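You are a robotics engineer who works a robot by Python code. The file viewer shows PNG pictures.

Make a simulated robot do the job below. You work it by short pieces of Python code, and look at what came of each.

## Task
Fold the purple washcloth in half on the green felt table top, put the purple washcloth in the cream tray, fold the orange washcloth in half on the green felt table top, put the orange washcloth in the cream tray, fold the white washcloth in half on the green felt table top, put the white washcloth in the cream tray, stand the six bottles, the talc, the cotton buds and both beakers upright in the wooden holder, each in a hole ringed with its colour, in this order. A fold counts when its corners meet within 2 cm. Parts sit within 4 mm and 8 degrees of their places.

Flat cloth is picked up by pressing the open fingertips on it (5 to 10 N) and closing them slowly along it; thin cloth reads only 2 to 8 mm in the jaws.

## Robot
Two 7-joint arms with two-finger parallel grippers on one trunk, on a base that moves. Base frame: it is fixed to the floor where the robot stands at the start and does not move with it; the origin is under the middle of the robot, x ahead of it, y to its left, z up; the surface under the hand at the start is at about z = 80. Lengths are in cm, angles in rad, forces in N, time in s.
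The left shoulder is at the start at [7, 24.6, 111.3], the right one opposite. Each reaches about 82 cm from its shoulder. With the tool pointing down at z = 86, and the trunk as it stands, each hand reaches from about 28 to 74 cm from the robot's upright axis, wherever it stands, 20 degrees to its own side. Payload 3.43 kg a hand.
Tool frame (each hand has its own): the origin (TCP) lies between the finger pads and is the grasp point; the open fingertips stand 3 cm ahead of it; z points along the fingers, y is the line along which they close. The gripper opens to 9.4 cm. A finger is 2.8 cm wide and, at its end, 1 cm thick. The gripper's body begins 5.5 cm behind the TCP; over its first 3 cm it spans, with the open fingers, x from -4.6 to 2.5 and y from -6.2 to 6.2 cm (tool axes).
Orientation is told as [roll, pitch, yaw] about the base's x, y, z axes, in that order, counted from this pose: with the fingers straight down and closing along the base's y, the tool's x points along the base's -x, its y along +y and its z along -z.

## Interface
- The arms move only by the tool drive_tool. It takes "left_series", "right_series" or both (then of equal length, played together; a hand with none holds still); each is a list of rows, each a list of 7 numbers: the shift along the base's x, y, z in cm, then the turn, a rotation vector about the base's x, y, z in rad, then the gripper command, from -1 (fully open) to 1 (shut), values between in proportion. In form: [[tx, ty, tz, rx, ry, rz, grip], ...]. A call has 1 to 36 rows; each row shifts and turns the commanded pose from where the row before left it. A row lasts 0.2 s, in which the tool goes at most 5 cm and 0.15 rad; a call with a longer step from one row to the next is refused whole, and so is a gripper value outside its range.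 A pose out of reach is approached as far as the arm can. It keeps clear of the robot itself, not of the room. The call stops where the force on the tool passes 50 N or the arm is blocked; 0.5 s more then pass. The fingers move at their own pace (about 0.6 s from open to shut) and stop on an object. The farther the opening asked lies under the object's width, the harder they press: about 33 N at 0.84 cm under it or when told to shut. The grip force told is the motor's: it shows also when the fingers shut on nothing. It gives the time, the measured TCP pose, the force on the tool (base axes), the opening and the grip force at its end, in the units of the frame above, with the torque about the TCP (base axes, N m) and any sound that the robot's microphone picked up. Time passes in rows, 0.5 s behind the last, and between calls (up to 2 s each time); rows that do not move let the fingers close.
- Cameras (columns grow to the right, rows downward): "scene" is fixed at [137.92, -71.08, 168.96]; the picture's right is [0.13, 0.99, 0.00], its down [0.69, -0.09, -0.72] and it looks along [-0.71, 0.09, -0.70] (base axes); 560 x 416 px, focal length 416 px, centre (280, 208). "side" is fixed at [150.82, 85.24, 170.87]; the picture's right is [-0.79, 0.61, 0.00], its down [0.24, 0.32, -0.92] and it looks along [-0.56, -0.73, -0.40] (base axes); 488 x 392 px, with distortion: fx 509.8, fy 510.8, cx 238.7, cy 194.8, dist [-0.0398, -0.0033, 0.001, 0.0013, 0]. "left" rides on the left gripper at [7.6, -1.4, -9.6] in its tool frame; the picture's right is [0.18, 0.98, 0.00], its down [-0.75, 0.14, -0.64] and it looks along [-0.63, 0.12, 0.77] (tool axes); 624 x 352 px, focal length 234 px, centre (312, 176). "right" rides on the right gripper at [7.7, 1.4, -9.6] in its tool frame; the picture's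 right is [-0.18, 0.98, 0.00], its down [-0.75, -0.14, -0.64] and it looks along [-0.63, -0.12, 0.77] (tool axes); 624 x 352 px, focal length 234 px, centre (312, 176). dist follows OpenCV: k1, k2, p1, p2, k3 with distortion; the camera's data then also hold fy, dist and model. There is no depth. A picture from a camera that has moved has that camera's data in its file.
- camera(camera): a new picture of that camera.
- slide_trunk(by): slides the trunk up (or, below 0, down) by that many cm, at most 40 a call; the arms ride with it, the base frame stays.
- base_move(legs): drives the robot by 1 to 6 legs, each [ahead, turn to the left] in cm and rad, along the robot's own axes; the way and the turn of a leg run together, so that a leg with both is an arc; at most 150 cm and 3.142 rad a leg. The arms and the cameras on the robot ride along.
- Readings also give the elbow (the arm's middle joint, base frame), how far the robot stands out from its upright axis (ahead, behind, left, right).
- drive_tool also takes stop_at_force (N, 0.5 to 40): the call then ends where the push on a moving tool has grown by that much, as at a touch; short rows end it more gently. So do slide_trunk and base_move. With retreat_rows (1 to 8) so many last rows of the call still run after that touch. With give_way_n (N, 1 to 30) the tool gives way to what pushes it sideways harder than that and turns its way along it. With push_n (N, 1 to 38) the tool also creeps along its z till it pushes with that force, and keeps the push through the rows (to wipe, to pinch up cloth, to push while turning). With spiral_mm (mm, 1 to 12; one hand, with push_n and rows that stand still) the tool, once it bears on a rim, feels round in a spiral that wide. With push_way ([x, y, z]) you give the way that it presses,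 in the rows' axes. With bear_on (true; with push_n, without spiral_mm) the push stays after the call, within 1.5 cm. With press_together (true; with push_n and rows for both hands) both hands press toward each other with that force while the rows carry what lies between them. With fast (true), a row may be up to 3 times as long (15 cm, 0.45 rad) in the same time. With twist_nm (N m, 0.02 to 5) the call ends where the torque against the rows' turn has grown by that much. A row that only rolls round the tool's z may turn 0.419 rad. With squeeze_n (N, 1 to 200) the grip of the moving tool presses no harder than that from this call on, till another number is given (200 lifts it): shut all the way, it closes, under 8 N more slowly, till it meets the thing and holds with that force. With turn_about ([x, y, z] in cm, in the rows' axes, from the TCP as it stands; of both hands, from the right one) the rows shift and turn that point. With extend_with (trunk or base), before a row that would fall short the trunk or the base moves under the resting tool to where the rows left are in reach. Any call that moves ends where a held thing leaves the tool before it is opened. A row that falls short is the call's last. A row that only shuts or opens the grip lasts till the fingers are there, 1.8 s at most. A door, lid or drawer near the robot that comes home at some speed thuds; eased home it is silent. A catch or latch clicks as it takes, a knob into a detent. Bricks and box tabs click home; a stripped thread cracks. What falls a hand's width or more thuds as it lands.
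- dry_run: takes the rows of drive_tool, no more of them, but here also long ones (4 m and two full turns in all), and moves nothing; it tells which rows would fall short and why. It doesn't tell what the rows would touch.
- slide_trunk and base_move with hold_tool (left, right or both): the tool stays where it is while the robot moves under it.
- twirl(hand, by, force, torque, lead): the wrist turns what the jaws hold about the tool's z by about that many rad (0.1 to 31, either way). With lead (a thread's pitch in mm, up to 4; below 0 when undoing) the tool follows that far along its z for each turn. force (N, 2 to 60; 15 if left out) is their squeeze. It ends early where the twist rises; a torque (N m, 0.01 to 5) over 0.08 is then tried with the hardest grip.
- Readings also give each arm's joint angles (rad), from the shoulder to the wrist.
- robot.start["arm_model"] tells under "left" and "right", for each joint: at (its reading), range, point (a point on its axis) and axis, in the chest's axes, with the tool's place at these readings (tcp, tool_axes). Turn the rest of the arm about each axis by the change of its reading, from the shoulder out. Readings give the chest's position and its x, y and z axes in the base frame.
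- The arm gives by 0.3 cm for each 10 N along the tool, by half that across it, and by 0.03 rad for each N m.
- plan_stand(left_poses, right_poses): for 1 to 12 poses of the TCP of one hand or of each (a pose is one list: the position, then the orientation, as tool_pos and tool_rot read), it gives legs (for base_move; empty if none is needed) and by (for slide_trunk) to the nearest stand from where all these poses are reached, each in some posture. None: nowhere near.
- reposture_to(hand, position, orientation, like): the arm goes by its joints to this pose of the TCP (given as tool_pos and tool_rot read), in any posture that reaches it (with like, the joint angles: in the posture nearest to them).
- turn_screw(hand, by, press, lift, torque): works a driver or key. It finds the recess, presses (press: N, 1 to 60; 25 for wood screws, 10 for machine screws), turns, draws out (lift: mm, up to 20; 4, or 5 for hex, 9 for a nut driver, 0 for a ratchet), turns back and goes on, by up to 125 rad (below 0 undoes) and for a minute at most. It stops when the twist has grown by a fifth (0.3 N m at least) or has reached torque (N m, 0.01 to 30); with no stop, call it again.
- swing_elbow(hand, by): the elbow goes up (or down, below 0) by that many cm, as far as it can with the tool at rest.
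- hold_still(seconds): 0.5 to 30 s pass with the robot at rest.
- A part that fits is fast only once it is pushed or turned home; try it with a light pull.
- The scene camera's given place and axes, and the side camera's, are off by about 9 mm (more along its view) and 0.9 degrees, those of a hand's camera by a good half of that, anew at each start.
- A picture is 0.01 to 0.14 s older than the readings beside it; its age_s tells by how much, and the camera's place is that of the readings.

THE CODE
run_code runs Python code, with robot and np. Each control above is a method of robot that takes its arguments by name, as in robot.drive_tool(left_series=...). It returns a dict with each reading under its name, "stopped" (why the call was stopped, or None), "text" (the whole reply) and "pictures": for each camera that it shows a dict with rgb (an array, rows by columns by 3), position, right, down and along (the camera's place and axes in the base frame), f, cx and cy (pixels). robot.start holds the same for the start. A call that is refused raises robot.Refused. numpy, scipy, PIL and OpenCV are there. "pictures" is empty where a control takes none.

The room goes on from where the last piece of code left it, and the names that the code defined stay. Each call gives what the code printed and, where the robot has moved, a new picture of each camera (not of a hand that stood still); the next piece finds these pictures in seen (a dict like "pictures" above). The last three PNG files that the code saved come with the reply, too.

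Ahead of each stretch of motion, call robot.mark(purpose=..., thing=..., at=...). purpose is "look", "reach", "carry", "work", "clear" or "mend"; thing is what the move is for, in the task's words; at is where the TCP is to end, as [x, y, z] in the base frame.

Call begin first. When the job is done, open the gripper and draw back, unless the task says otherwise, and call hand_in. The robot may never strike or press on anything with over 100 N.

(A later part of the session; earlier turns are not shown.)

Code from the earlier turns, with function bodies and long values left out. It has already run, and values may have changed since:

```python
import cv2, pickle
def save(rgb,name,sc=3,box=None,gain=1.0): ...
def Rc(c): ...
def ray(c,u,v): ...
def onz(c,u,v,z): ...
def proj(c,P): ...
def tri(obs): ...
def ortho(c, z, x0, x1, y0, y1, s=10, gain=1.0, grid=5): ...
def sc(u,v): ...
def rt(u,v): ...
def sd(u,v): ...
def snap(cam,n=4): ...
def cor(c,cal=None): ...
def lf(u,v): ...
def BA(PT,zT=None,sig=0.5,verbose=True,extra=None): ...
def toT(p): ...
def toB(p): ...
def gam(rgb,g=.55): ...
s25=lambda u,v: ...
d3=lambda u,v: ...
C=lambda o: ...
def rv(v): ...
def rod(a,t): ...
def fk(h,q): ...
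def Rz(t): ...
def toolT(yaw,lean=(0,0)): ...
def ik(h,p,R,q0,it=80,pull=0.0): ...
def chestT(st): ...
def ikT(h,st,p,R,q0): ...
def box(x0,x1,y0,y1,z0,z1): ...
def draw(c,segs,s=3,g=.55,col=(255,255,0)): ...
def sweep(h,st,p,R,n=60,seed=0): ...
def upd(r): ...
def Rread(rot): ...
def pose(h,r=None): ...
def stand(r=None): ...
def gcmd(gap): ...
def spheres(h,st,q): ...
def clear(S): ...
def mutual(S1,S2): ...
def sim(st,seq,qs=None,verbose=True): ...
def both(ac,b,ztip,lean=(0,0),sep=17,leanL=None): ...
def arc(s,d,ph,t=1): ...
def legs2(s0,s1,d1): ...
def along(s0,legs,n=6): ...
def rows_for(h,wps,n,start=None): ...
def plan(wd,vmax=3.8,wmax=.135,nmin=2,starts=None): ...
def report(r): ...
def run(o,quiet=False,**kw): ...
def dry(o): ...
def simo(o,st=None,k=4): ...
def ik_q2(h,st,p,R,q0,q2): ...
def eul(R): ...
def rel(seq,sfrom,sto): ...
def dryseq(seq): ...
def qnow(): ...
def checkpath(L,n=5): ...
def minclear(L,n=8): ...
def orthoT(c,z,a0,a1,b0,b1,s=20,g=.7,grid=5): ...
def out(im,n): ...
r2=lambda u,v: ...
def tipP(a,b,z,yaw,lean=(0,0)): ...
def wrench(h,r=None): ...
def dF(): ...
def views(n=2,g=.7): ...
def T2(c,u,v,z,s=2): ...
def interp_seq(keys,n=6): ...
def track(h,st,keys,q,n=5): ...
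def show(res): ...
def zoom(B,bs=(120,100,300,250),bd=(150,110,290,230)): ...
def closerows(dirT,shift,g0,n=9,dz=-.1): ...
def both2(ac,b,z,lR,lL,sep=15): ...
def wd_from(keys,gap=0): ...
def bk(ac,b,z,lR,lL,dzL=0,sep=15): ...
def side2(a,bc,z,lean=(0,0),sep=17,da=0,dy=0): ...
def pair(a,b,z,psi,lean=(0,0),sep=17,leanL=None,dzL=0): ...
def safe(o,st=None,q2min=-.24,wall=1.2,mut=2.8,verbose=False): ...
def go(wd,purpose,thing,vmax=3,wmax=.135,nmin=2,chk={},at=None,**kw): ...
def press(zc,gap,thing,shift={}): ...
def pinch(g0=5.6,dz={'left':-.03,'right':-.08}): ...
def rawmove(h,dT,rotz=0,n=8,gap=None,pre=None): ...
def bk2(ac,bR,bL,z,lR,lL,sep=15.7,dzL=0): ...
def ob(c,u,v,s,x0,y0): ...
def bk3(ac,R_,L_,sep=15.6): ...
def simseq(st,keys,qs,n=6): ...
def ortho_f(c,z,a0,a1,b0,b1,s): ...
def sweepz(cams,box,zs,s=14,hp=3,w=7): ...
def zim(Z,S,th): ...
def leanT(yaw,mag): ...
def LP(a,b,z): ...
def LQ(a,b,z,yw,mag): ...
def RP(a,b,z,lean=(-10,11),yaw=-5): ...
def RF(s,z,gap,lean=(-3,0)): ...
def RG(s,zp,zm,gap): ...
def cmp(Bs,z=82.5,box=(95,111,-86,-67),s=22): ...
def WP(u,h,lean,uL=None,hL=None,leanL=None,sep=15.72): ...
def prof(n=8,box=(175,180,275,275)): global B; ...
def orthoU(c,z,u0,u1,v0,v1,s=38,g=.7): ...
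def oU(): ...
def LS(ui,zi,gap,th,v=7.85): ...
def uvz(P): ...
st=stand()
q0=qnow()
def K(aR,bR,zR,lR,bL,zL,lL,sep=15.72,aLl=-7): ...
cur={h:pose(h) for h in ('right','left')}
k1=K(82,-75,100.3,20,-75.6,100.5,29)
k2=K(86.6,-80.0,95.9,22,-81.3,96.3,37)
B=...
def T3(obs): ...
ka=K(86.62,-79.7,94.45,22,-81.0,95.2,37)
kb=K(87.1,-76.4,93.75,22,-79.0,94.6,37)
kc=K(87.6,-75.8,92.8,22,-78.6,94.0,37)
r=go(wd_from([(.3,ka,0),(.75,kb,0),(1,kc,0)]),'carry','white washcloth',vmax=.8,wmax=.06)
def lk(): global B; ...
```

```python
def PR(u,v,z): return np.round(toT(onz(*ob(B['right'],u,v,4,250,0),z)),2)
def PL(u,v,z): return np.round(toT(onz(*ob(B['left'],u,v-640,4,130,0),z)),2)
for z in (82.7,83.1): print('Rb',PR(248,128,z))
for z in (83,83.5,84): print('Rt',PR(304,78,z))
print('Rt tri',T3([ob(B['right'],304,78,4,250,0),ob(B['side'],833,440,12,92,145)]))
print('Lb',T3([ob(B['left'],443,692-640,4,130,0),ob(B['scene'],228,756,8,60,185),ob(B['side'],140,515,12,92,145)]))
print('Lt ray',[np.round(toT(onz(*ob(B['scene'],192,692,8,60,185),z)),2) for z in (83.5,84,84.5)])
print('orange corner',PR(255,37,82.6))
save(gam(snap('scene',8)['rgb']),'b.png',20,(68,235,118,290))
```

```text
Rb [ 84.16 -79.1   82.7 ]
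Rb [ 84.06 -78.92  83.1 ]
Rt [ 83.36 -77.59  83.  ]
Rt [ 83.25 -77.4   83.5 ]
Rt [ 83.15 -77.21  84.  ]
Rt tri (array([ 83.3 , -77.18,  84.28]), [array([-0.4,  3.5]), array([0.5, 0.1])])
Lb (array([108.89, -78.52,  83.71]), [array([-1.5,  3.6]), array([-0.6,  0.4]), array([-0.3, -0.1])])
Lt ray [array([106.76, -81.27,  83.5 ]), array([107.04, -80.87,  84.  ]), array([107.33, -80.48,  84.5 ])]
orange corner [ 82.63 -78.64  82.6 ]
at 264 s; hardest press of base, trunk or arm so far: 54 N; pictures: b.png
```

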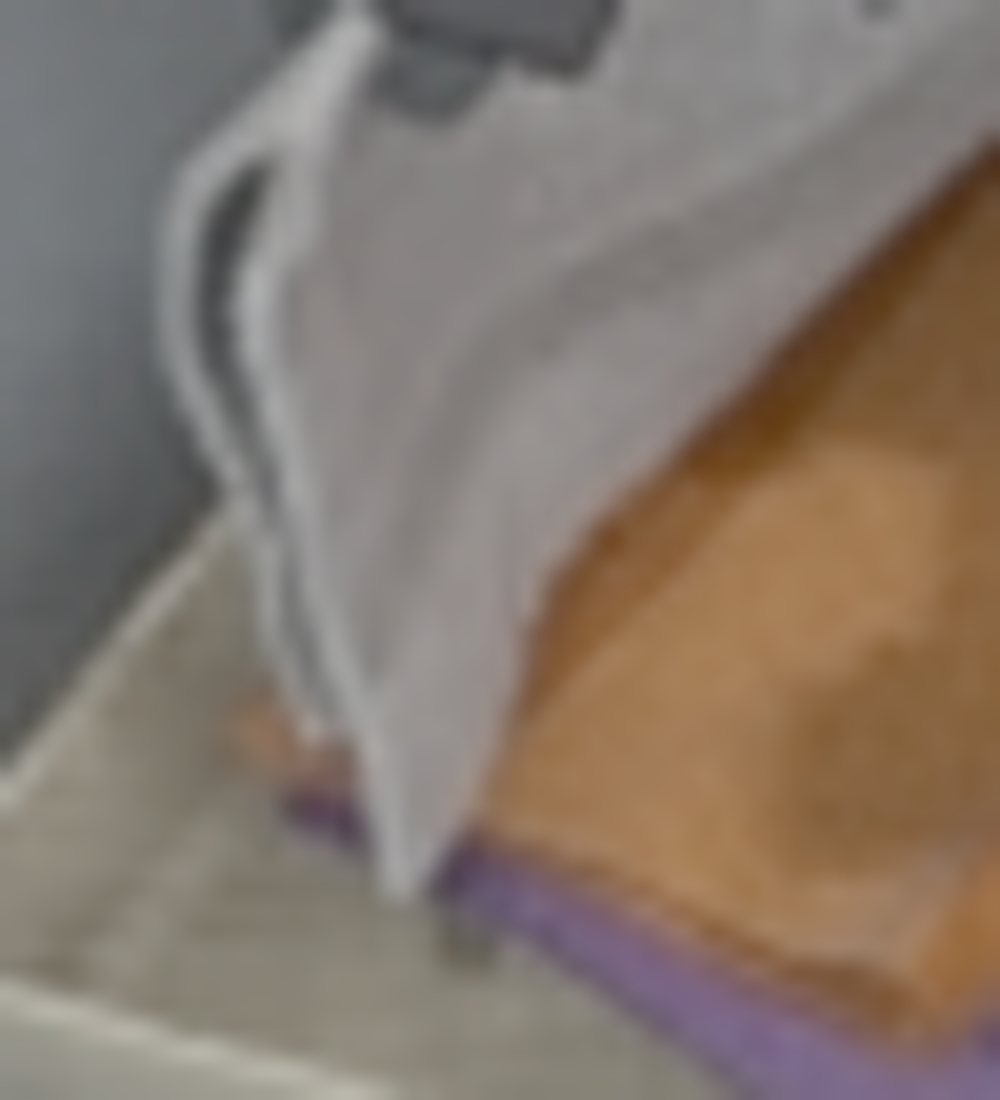

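```python
kd=K(88.0,-76.7,93.2,22,-78.8,94.35,37); ke=K(88.3,-77.8,93.1,22,-79.0,94.25,37)
r=go(wd_from([(.5,kd,0),(1,ke,0)]),'carry','white washcloth',vmax=.6,wmax=.06)
lk()
```

```text
safe True {'q2': -0.11, 'wall': 4.3, 'rail': 7.5, 'mut': 3.6, 'e': 0.01, 'q4': 0.62}
dry: 6 rows; every row is in reach
t 266.0 stopped: None stand [ 40.2 -41.  -28.8 117.4]
  left tcp [103.6  -77.11  96.56] tip [103.95 -78.92  94.19] gap 0.49 F [ 4.17 -2.29  6.7 ] M [ 1.16  0.46 -0.22] el [ 82.8 -38.4 117.4] q [ 1.61  0.03  1.16  0.63 -0.69 -0.88 -2.  ] {'wall': '7.7body', 'rail': '48.2el'}
  right tcp [ 88.03 -76.7   95.95] tip [ 88.3  -77.8   93.17] gap 0.67 F [-0.43  0.26 -0.5 ] M [-0.11 -0.07  0.05] el [ 58.4 -74.9 131.4] q [ 2.17 -0.07  0.57  1.37 -0.7  -1.16  0.82] {'wall': '4.2el', 'rail': '7.5sh'}
  > left joints allow a turn about the tool's z of: [1.047, -5.411] / right joints allow a turn about the tool's z of: [1.571, -4.189] / hardest press of base, trunk or arm so far: 54 N / stops so far: 1
at 266 s; hardest press of base, trunk or arm so far: 54 N; pictures: scene, right, left, side, a.png, b.png, c.png
```

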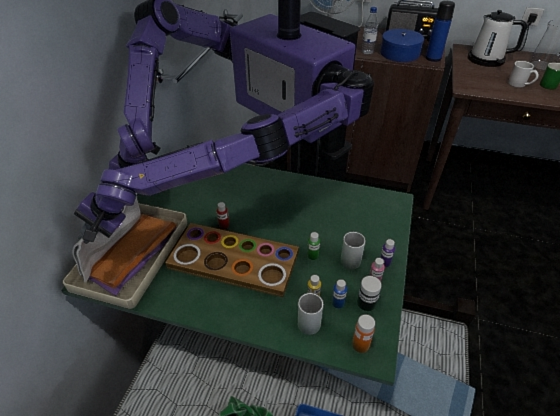

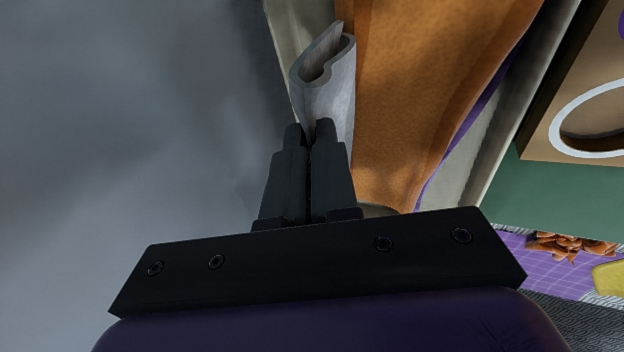

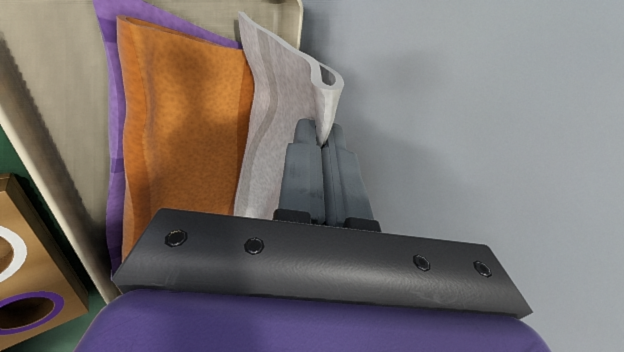

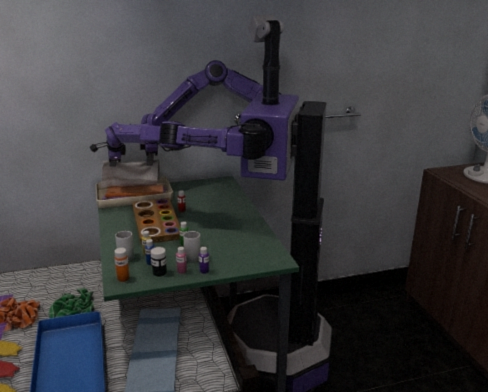

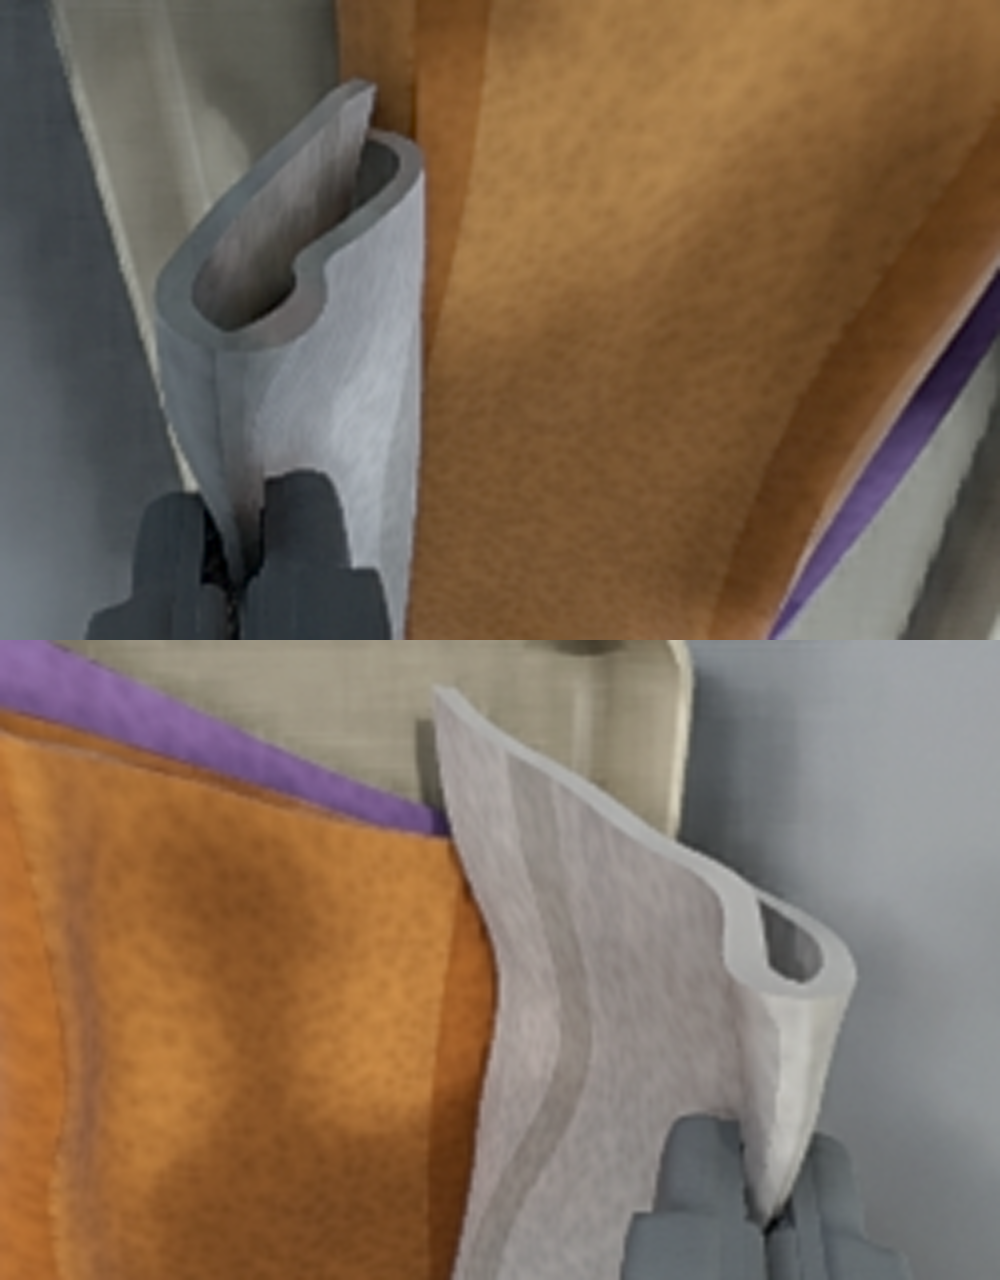

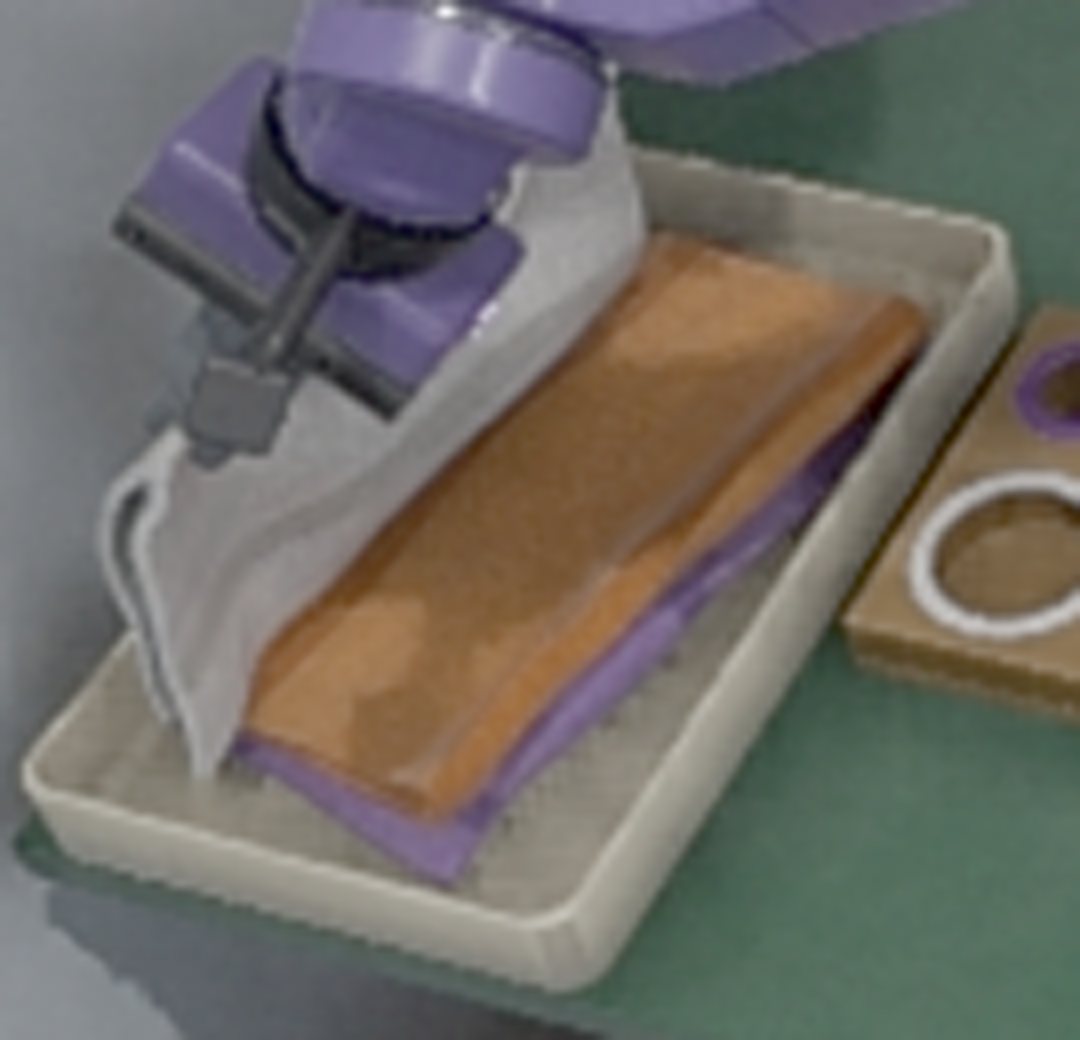

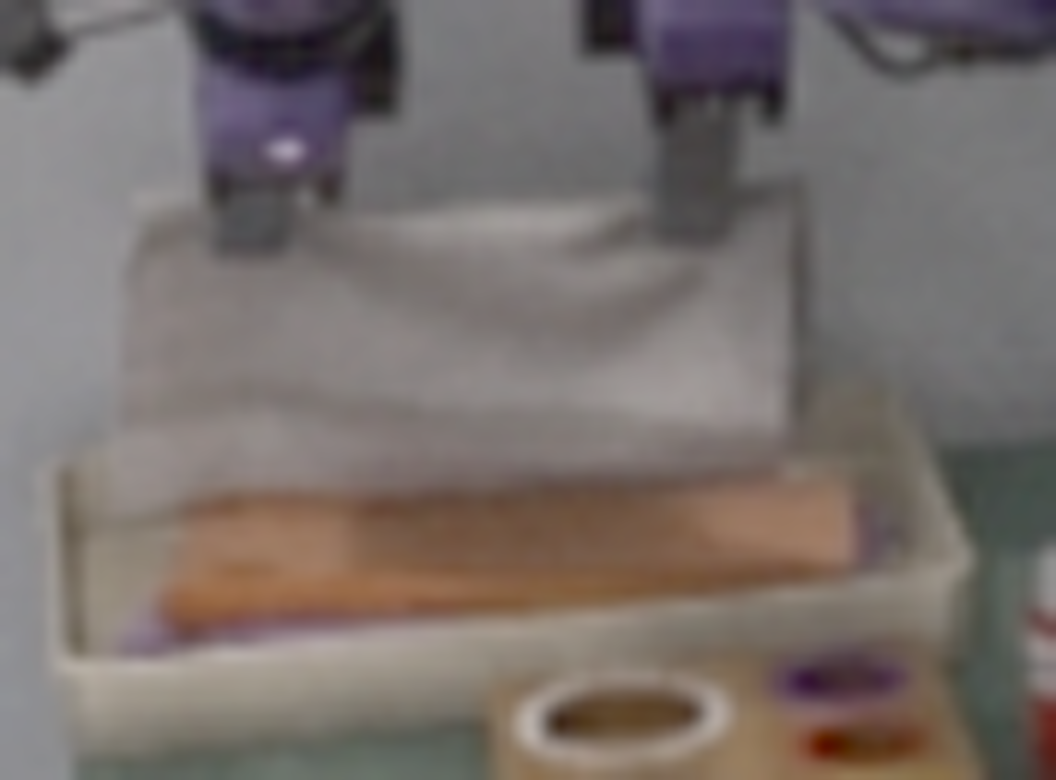

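```python
for z in (83.5,84,84.5): print('Rt',PR(363,82,z))
print('foot seen at',PR(372,133,83.0),'limit',PR(310,123,83.0),'belly',PR(422,160,84.5))
print('Lb',T3([ob(B['left'],443,688-640,4,130,0),ob(B['scene'],204,778,8,60,185),ob(B['side'],110,520,12,92,145)]))
print('Lt ray',[np.round(toT(onz(*ob(B['scene'],168,718,8,60,185),z)),2) for z in (83.5,84,84.5,85)])
print('orange edge',PR(338,10,82.6),PR(342,80,82.6))
save(gam(snap('right',8)['rgb'],.6),'a.png',10,(280,0,380,100))
```

```text
Rt [ 84.28 -78.25  83.5 ]
Rt [ 84.16 -78.1   84.  ]
Rt [ 84.05 -77.95  84.5 ]
foot seen at [ 85.3  -78.33  83.  ] limit [ 84.98 -79.61  83.  ] belly [ 85.44 -76.96  84.5 ]
Lb (array([109.87, -78.77,  83.58]), [array([-1.4,  2.8]), array([-0.6,  0.7]), array([-0. , -0.3])])
Lt ray [array([107.88, -81.38,  83.5 ]), array([108.16, -80.98,  84.  ]), array([108.44, -80.59,  84.5 ]), array([108.71, -80.2 ,  85.  ])]
orange edge [ 83.25 -78.88  82.6 ] [ 84.4  -78.96  82.6 ]
at 266 s; hardest press of base, trunk or arm so far: 54 N; pictures: a.png
```

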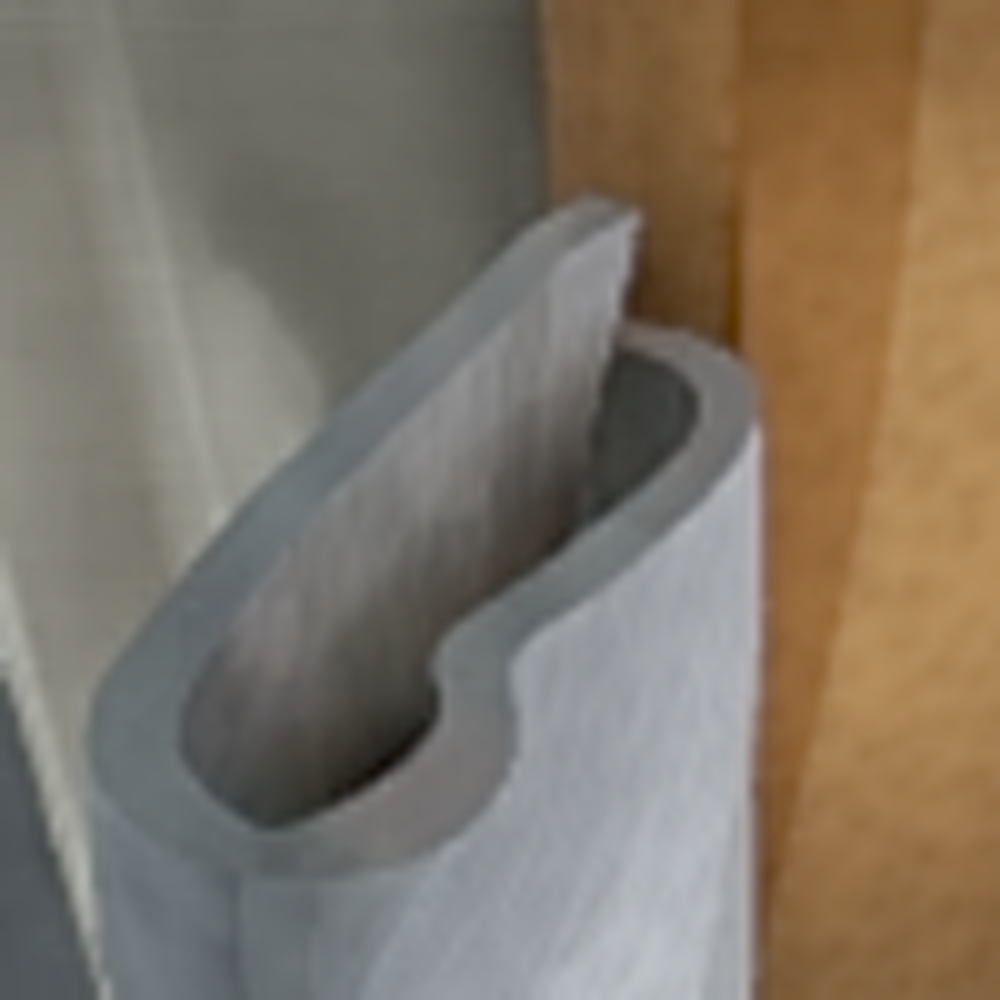

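```python
kd=K(88.3,-78.9,93.0,22,-79.2,94.1,37); ke=K(88.35,-79.3,92.45,22,-79.3,93.6,37)
r=go(wd_from([(.55,kd,0),(1,ke,0)]),'carry','white washcloth',vmax=.5,wmax=.06)
lk()
```

```text
safe True {'q2': -0.07, 'wall': 3.6, 'rail': 7.5, 'mut': 4.6, 'e': 0.01, 'q4': 0.57}
dry: 6 rows; every row is in reach
t 267.5 stopped: None stand [ 40.2 -41.  -28.8 117.4]
  left tcp [103.74 -77.52  96.  ] tip [104.06 -79.32  93.62] gap 0.49 F [ 4.29 -2.57  6.7 ] M [ 1.18  0.49 -0.23] el [ 82.1 -39.3 116.5] q [ 1.58 -0.01  1.18  0.55 -0.67 -0.91 -2.04] {'wall': '7.3body', 'rail': '46.9el'}
  right tcp [ 88.12 -78.22  95.23] tip [ 88.39 -79.35  92.46] gap 0.67 F [-0.41  0.48  0.2 ] M [-0.09 -0.06  0.06] el [ 58.5 -75.4 130.9] q [ 2.15 -0.06  0.55  1.36 -0.71 -1.14  0.81] {'wall': '3.7el', 'rail': '7.5sh'}
  > left joints allow a turn about the tool's z of: [1.047, -5.411] / right joints allow a turn about the tool's z of: [1.745, -4.189] / hardest press of base, trunk or arm so far: 54 N / stops so far: 1
at 268 s; hardest press of base, trunk or arm so far: 54 N; pictures: scene, right, left, side, a.png, b.png, c.png
```

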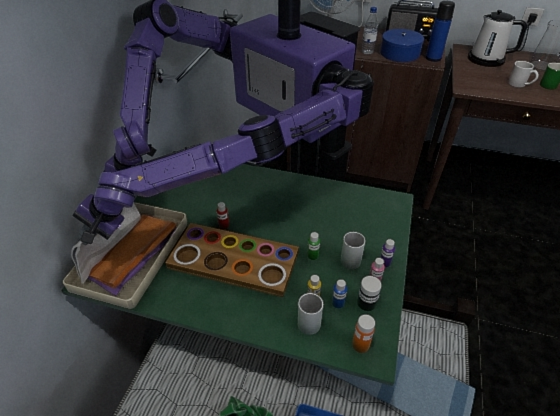

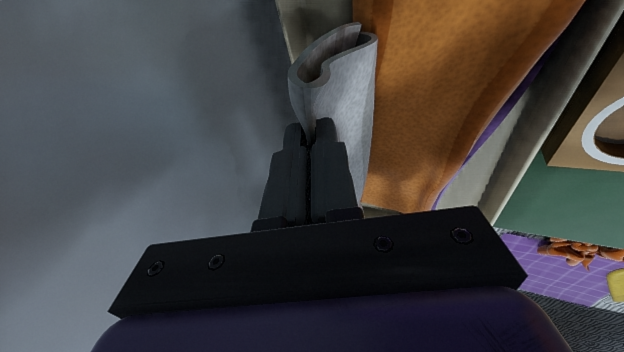

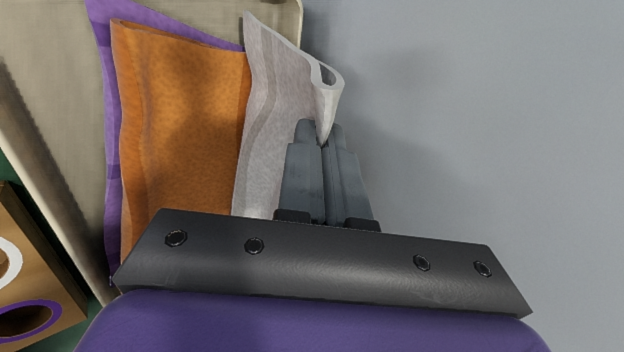

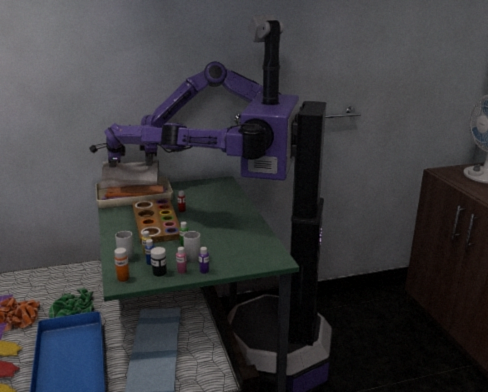

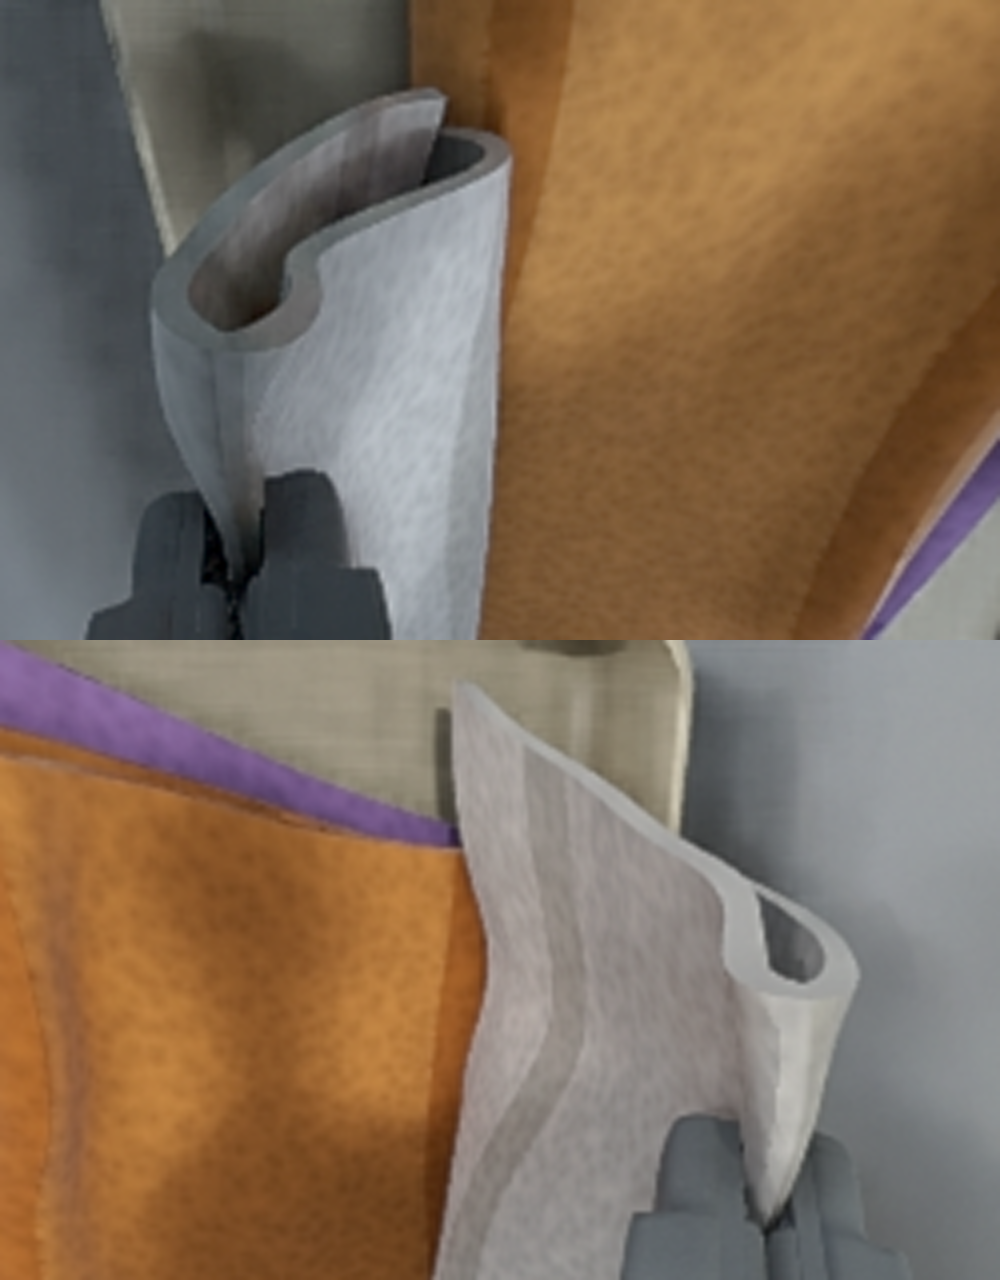

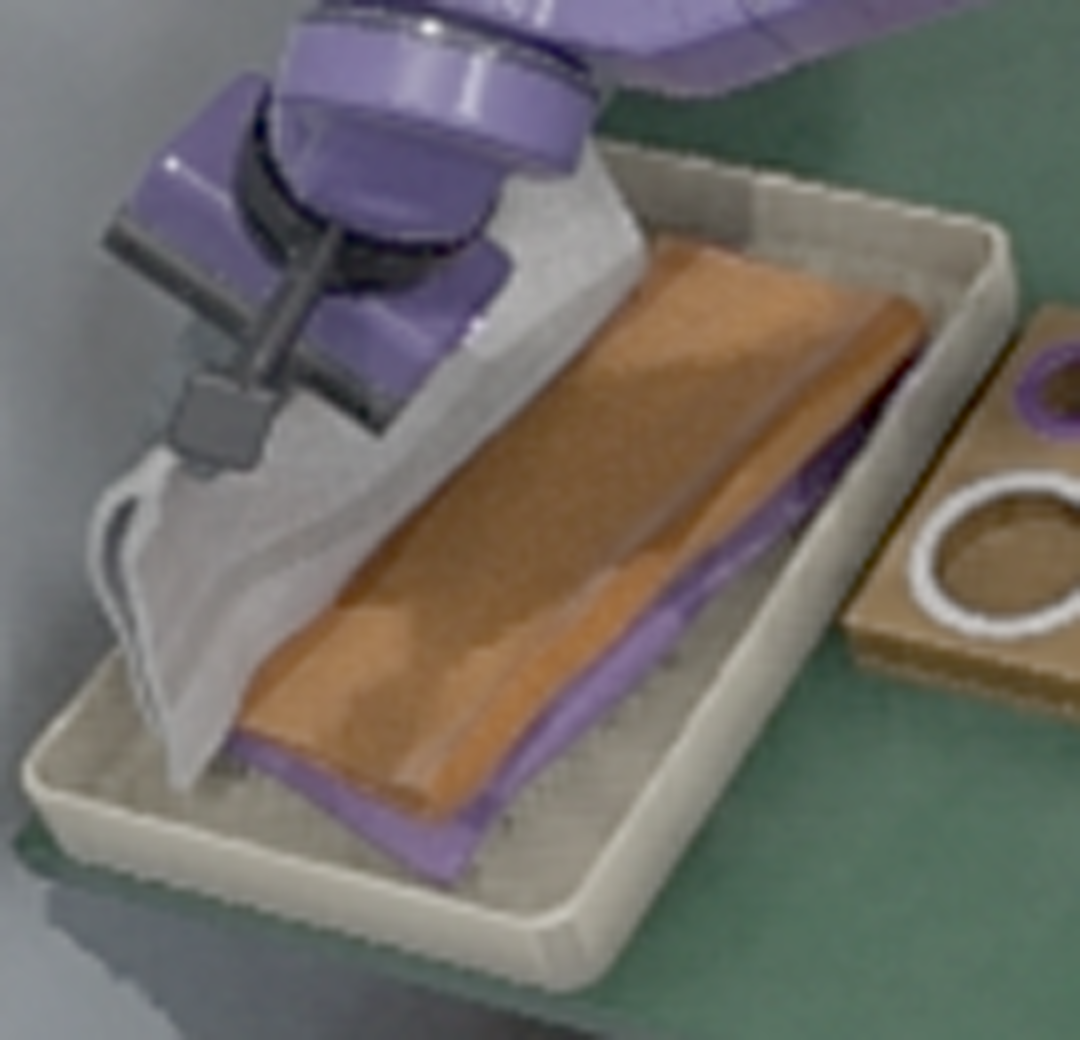

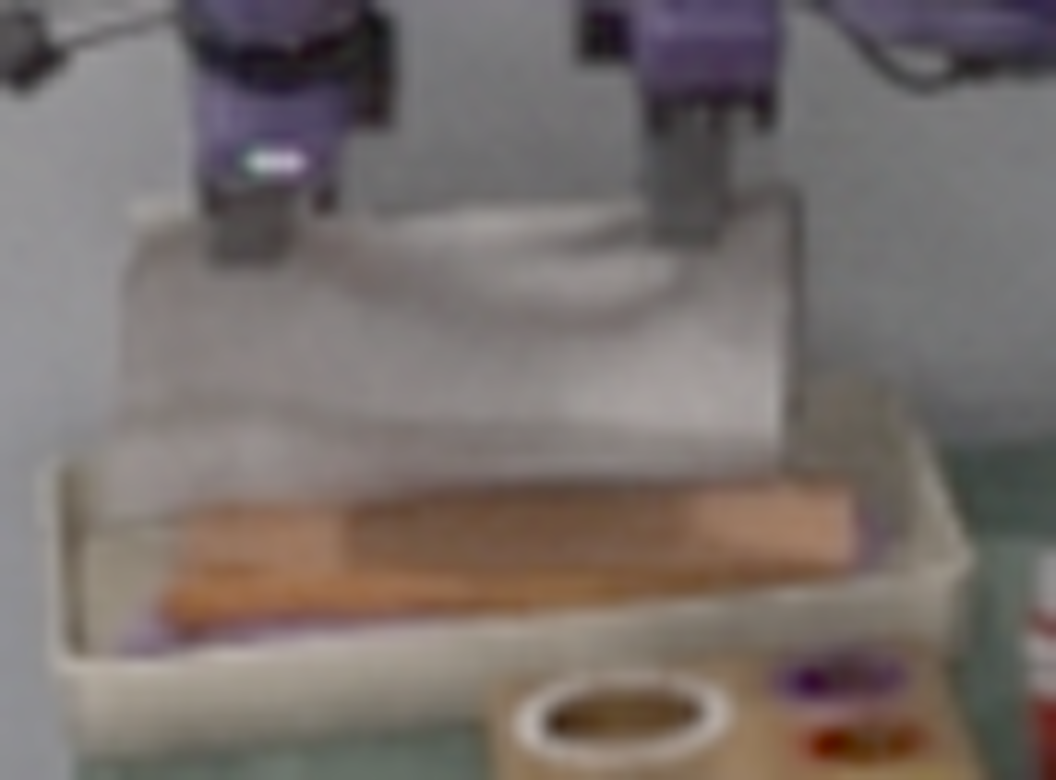

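```python
for z in (83.3,83.8): print('Rt',PR(440,93,z))
print('foot seen at',PR(440,130,83.0),'limit',PR(325,123,83.0),'belly',PR(510,155,84.3))
print('Lb',T3([ob(B['left'],461,682-640,4,130,0),ob(B['scene'],182,790,8,60,185),ob(B['side'],100,525,12,92,145)]))
print('orange edge',PR(410,10,82.6),PR(412,80,82.6))
save(gam(snap('right',8)['rgb'],.55),'a.png',10,(280,0,390,100))
save(gam(snap('scene',8)['rgb']),'b.png',20,(66,235,116,290))
```

```text
Rt [ 84.62 -78.27  83.3 ]
Rt [ 84.49 -78.14  83.8 ]
foot seen at [ 85.3  -78.38  83.  ] limit [ 84.93 -80.65  83.  ] belly [ 85.47 -76.84  84.3 ]
Lb (array([110.2 , -79.51,  83.12]), [array([-1.3,  1.8]), array([-0.5,  0.6]), array([ 0.1, -0.2])])
orange edge [ 83.42 -78.9   82.6 ] [ 84.51 -78.96  82.6 ]
at 268 s; hardest press of base, trunk or arm so far: 54 N; pictures: a.png, b.png
```

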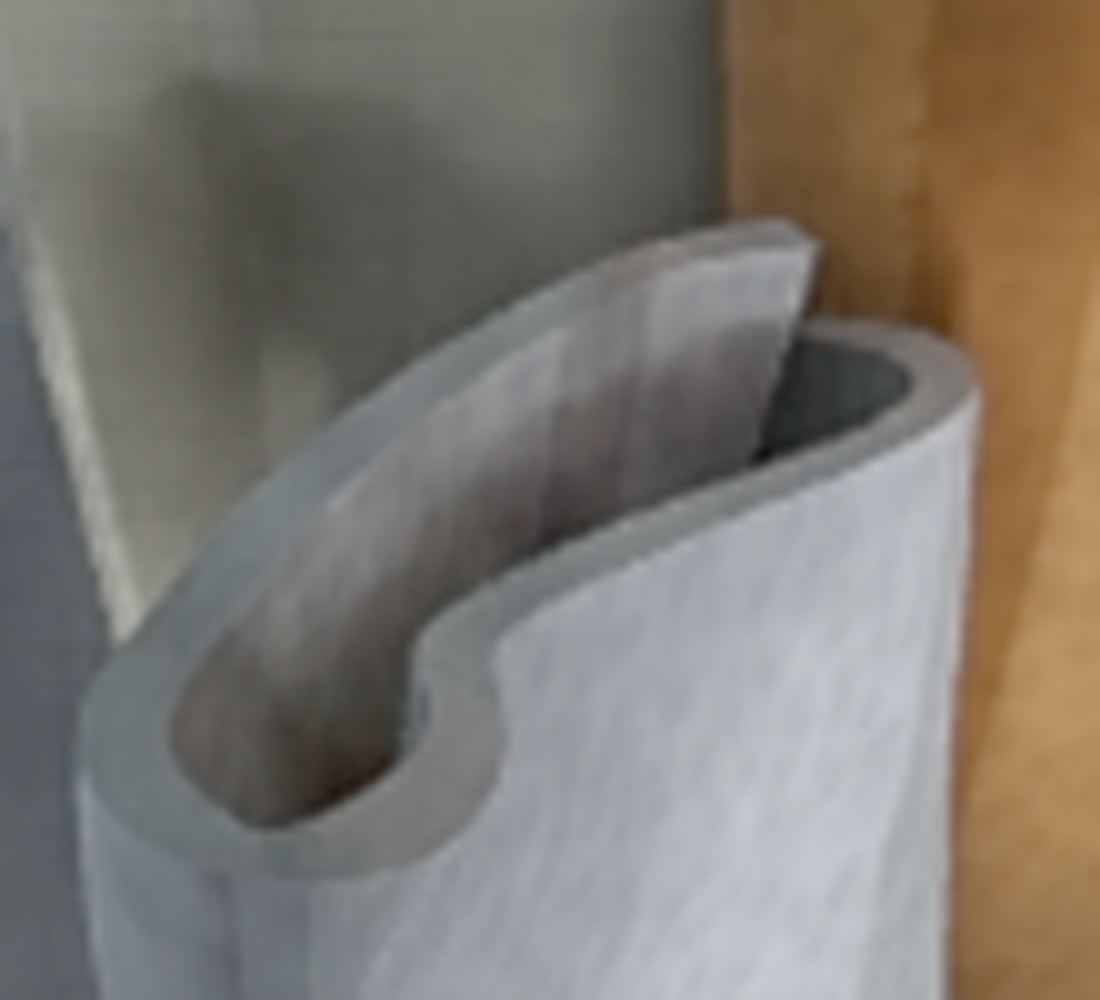

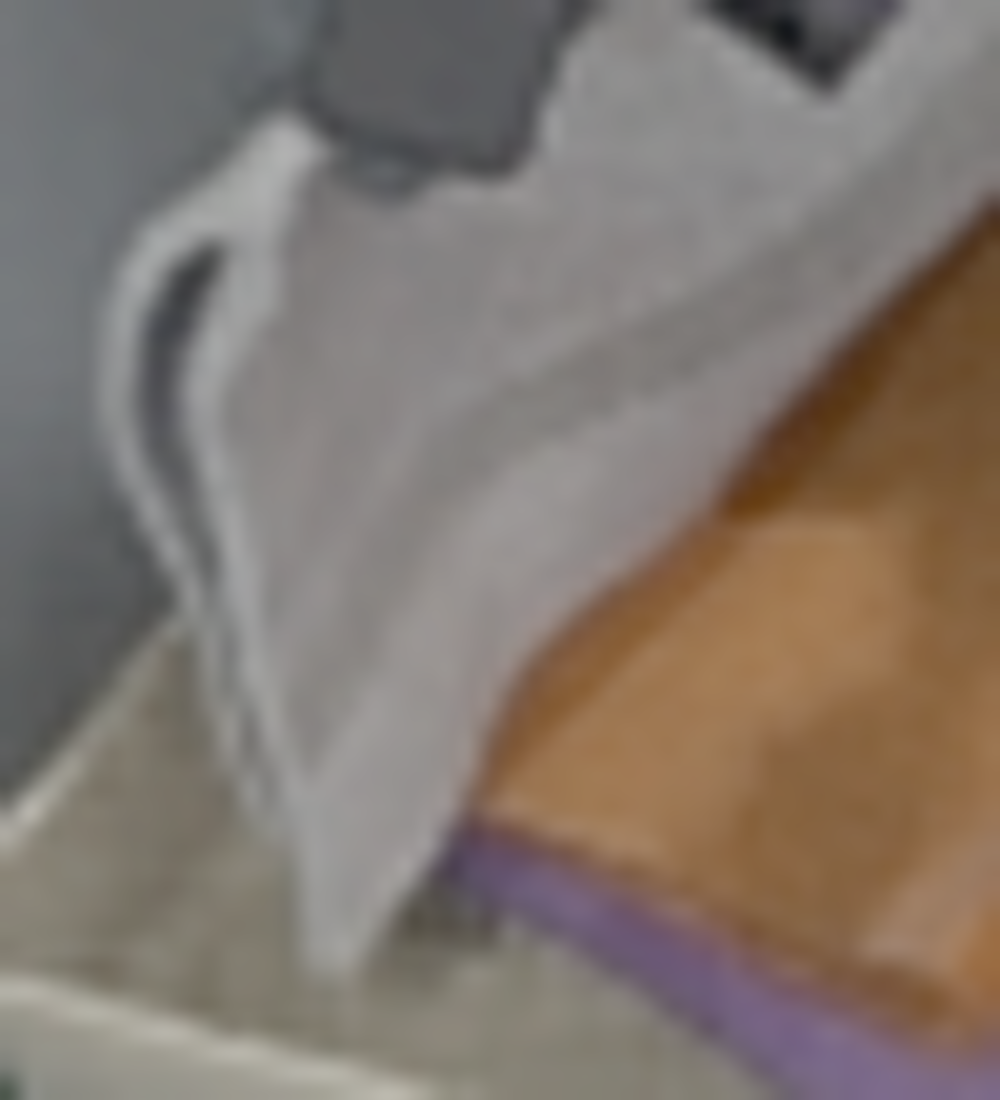

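```python
kd=K(87.7,-79.85,93.85,22,-79.4,94.4,37); kd2=K(87.7,-79.95,93.8,22,-79.4,94.35,37); ke=K(88.15,-79.75,92.65,22,-79.3,93.55,37); kf=K(88.2,-78.8,92.15,22,-78.8,93.1,36); kg=K(88.2,-77.3,91.55,21.5,-77.8,92.5,35)
r=go(wd_from([(.25,kd,0),(.35,kd2,0),(.6,ke,0),(.78,kf,0),(1,kg,0)]),'carry','white washcloth',vmax=.7,wmax=.06)
lk()
```

```text
safe True {'q2': -0.09, 'wall': 3.2, 'rail': 7.5, 'mut': 4.4, 'e': 0.01, 'q4': 0.54}
dry: 12 rows; every row is in reach
t 270.5 stopped: None stand [ 40.2 -41.  -28.8 117.3]
  left tcp [103.51 -76.1   94.91] tip [103.85 -77.82  92.48] gap 0.49 F [ 3.68 -2.93  6.6 ] M [ 1.16  0.45 -0.15] el [ 83.1 -37.8 117.2] q [ 1.61  0.05  1.12  0.68 -0.7  -0.87 -1.99] {'wall': '8.4body', 'rail': '48.7fa'}
  right tcp [ 87.94 -76.21  94.27] tip [ 88.17 -77.32  91.49] gap 0.67 F [-0.26  0.11 -0.1 ] M [-0.07 -0.05  0.04] el [ 59.  -74.5 130.5] q [ 2.13 -0.09  0.56  1.36 -0.71 -1.15  0.84] {'wall': '4.6el', 'rail': '7.5sh'}
  > left joints allow a turn about the tool's z of: [1.047, -5.411] / right joints allow a turn about the tool's z of: [1.571, -4.189] / hardest press of base, trunk or arm so far: 54 N / stops so far: 1
at 271 s; hardest press of base, trunk or arm so far: 54 N; pictures: scene, right, left, side, a.png, b.png, c.png
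```

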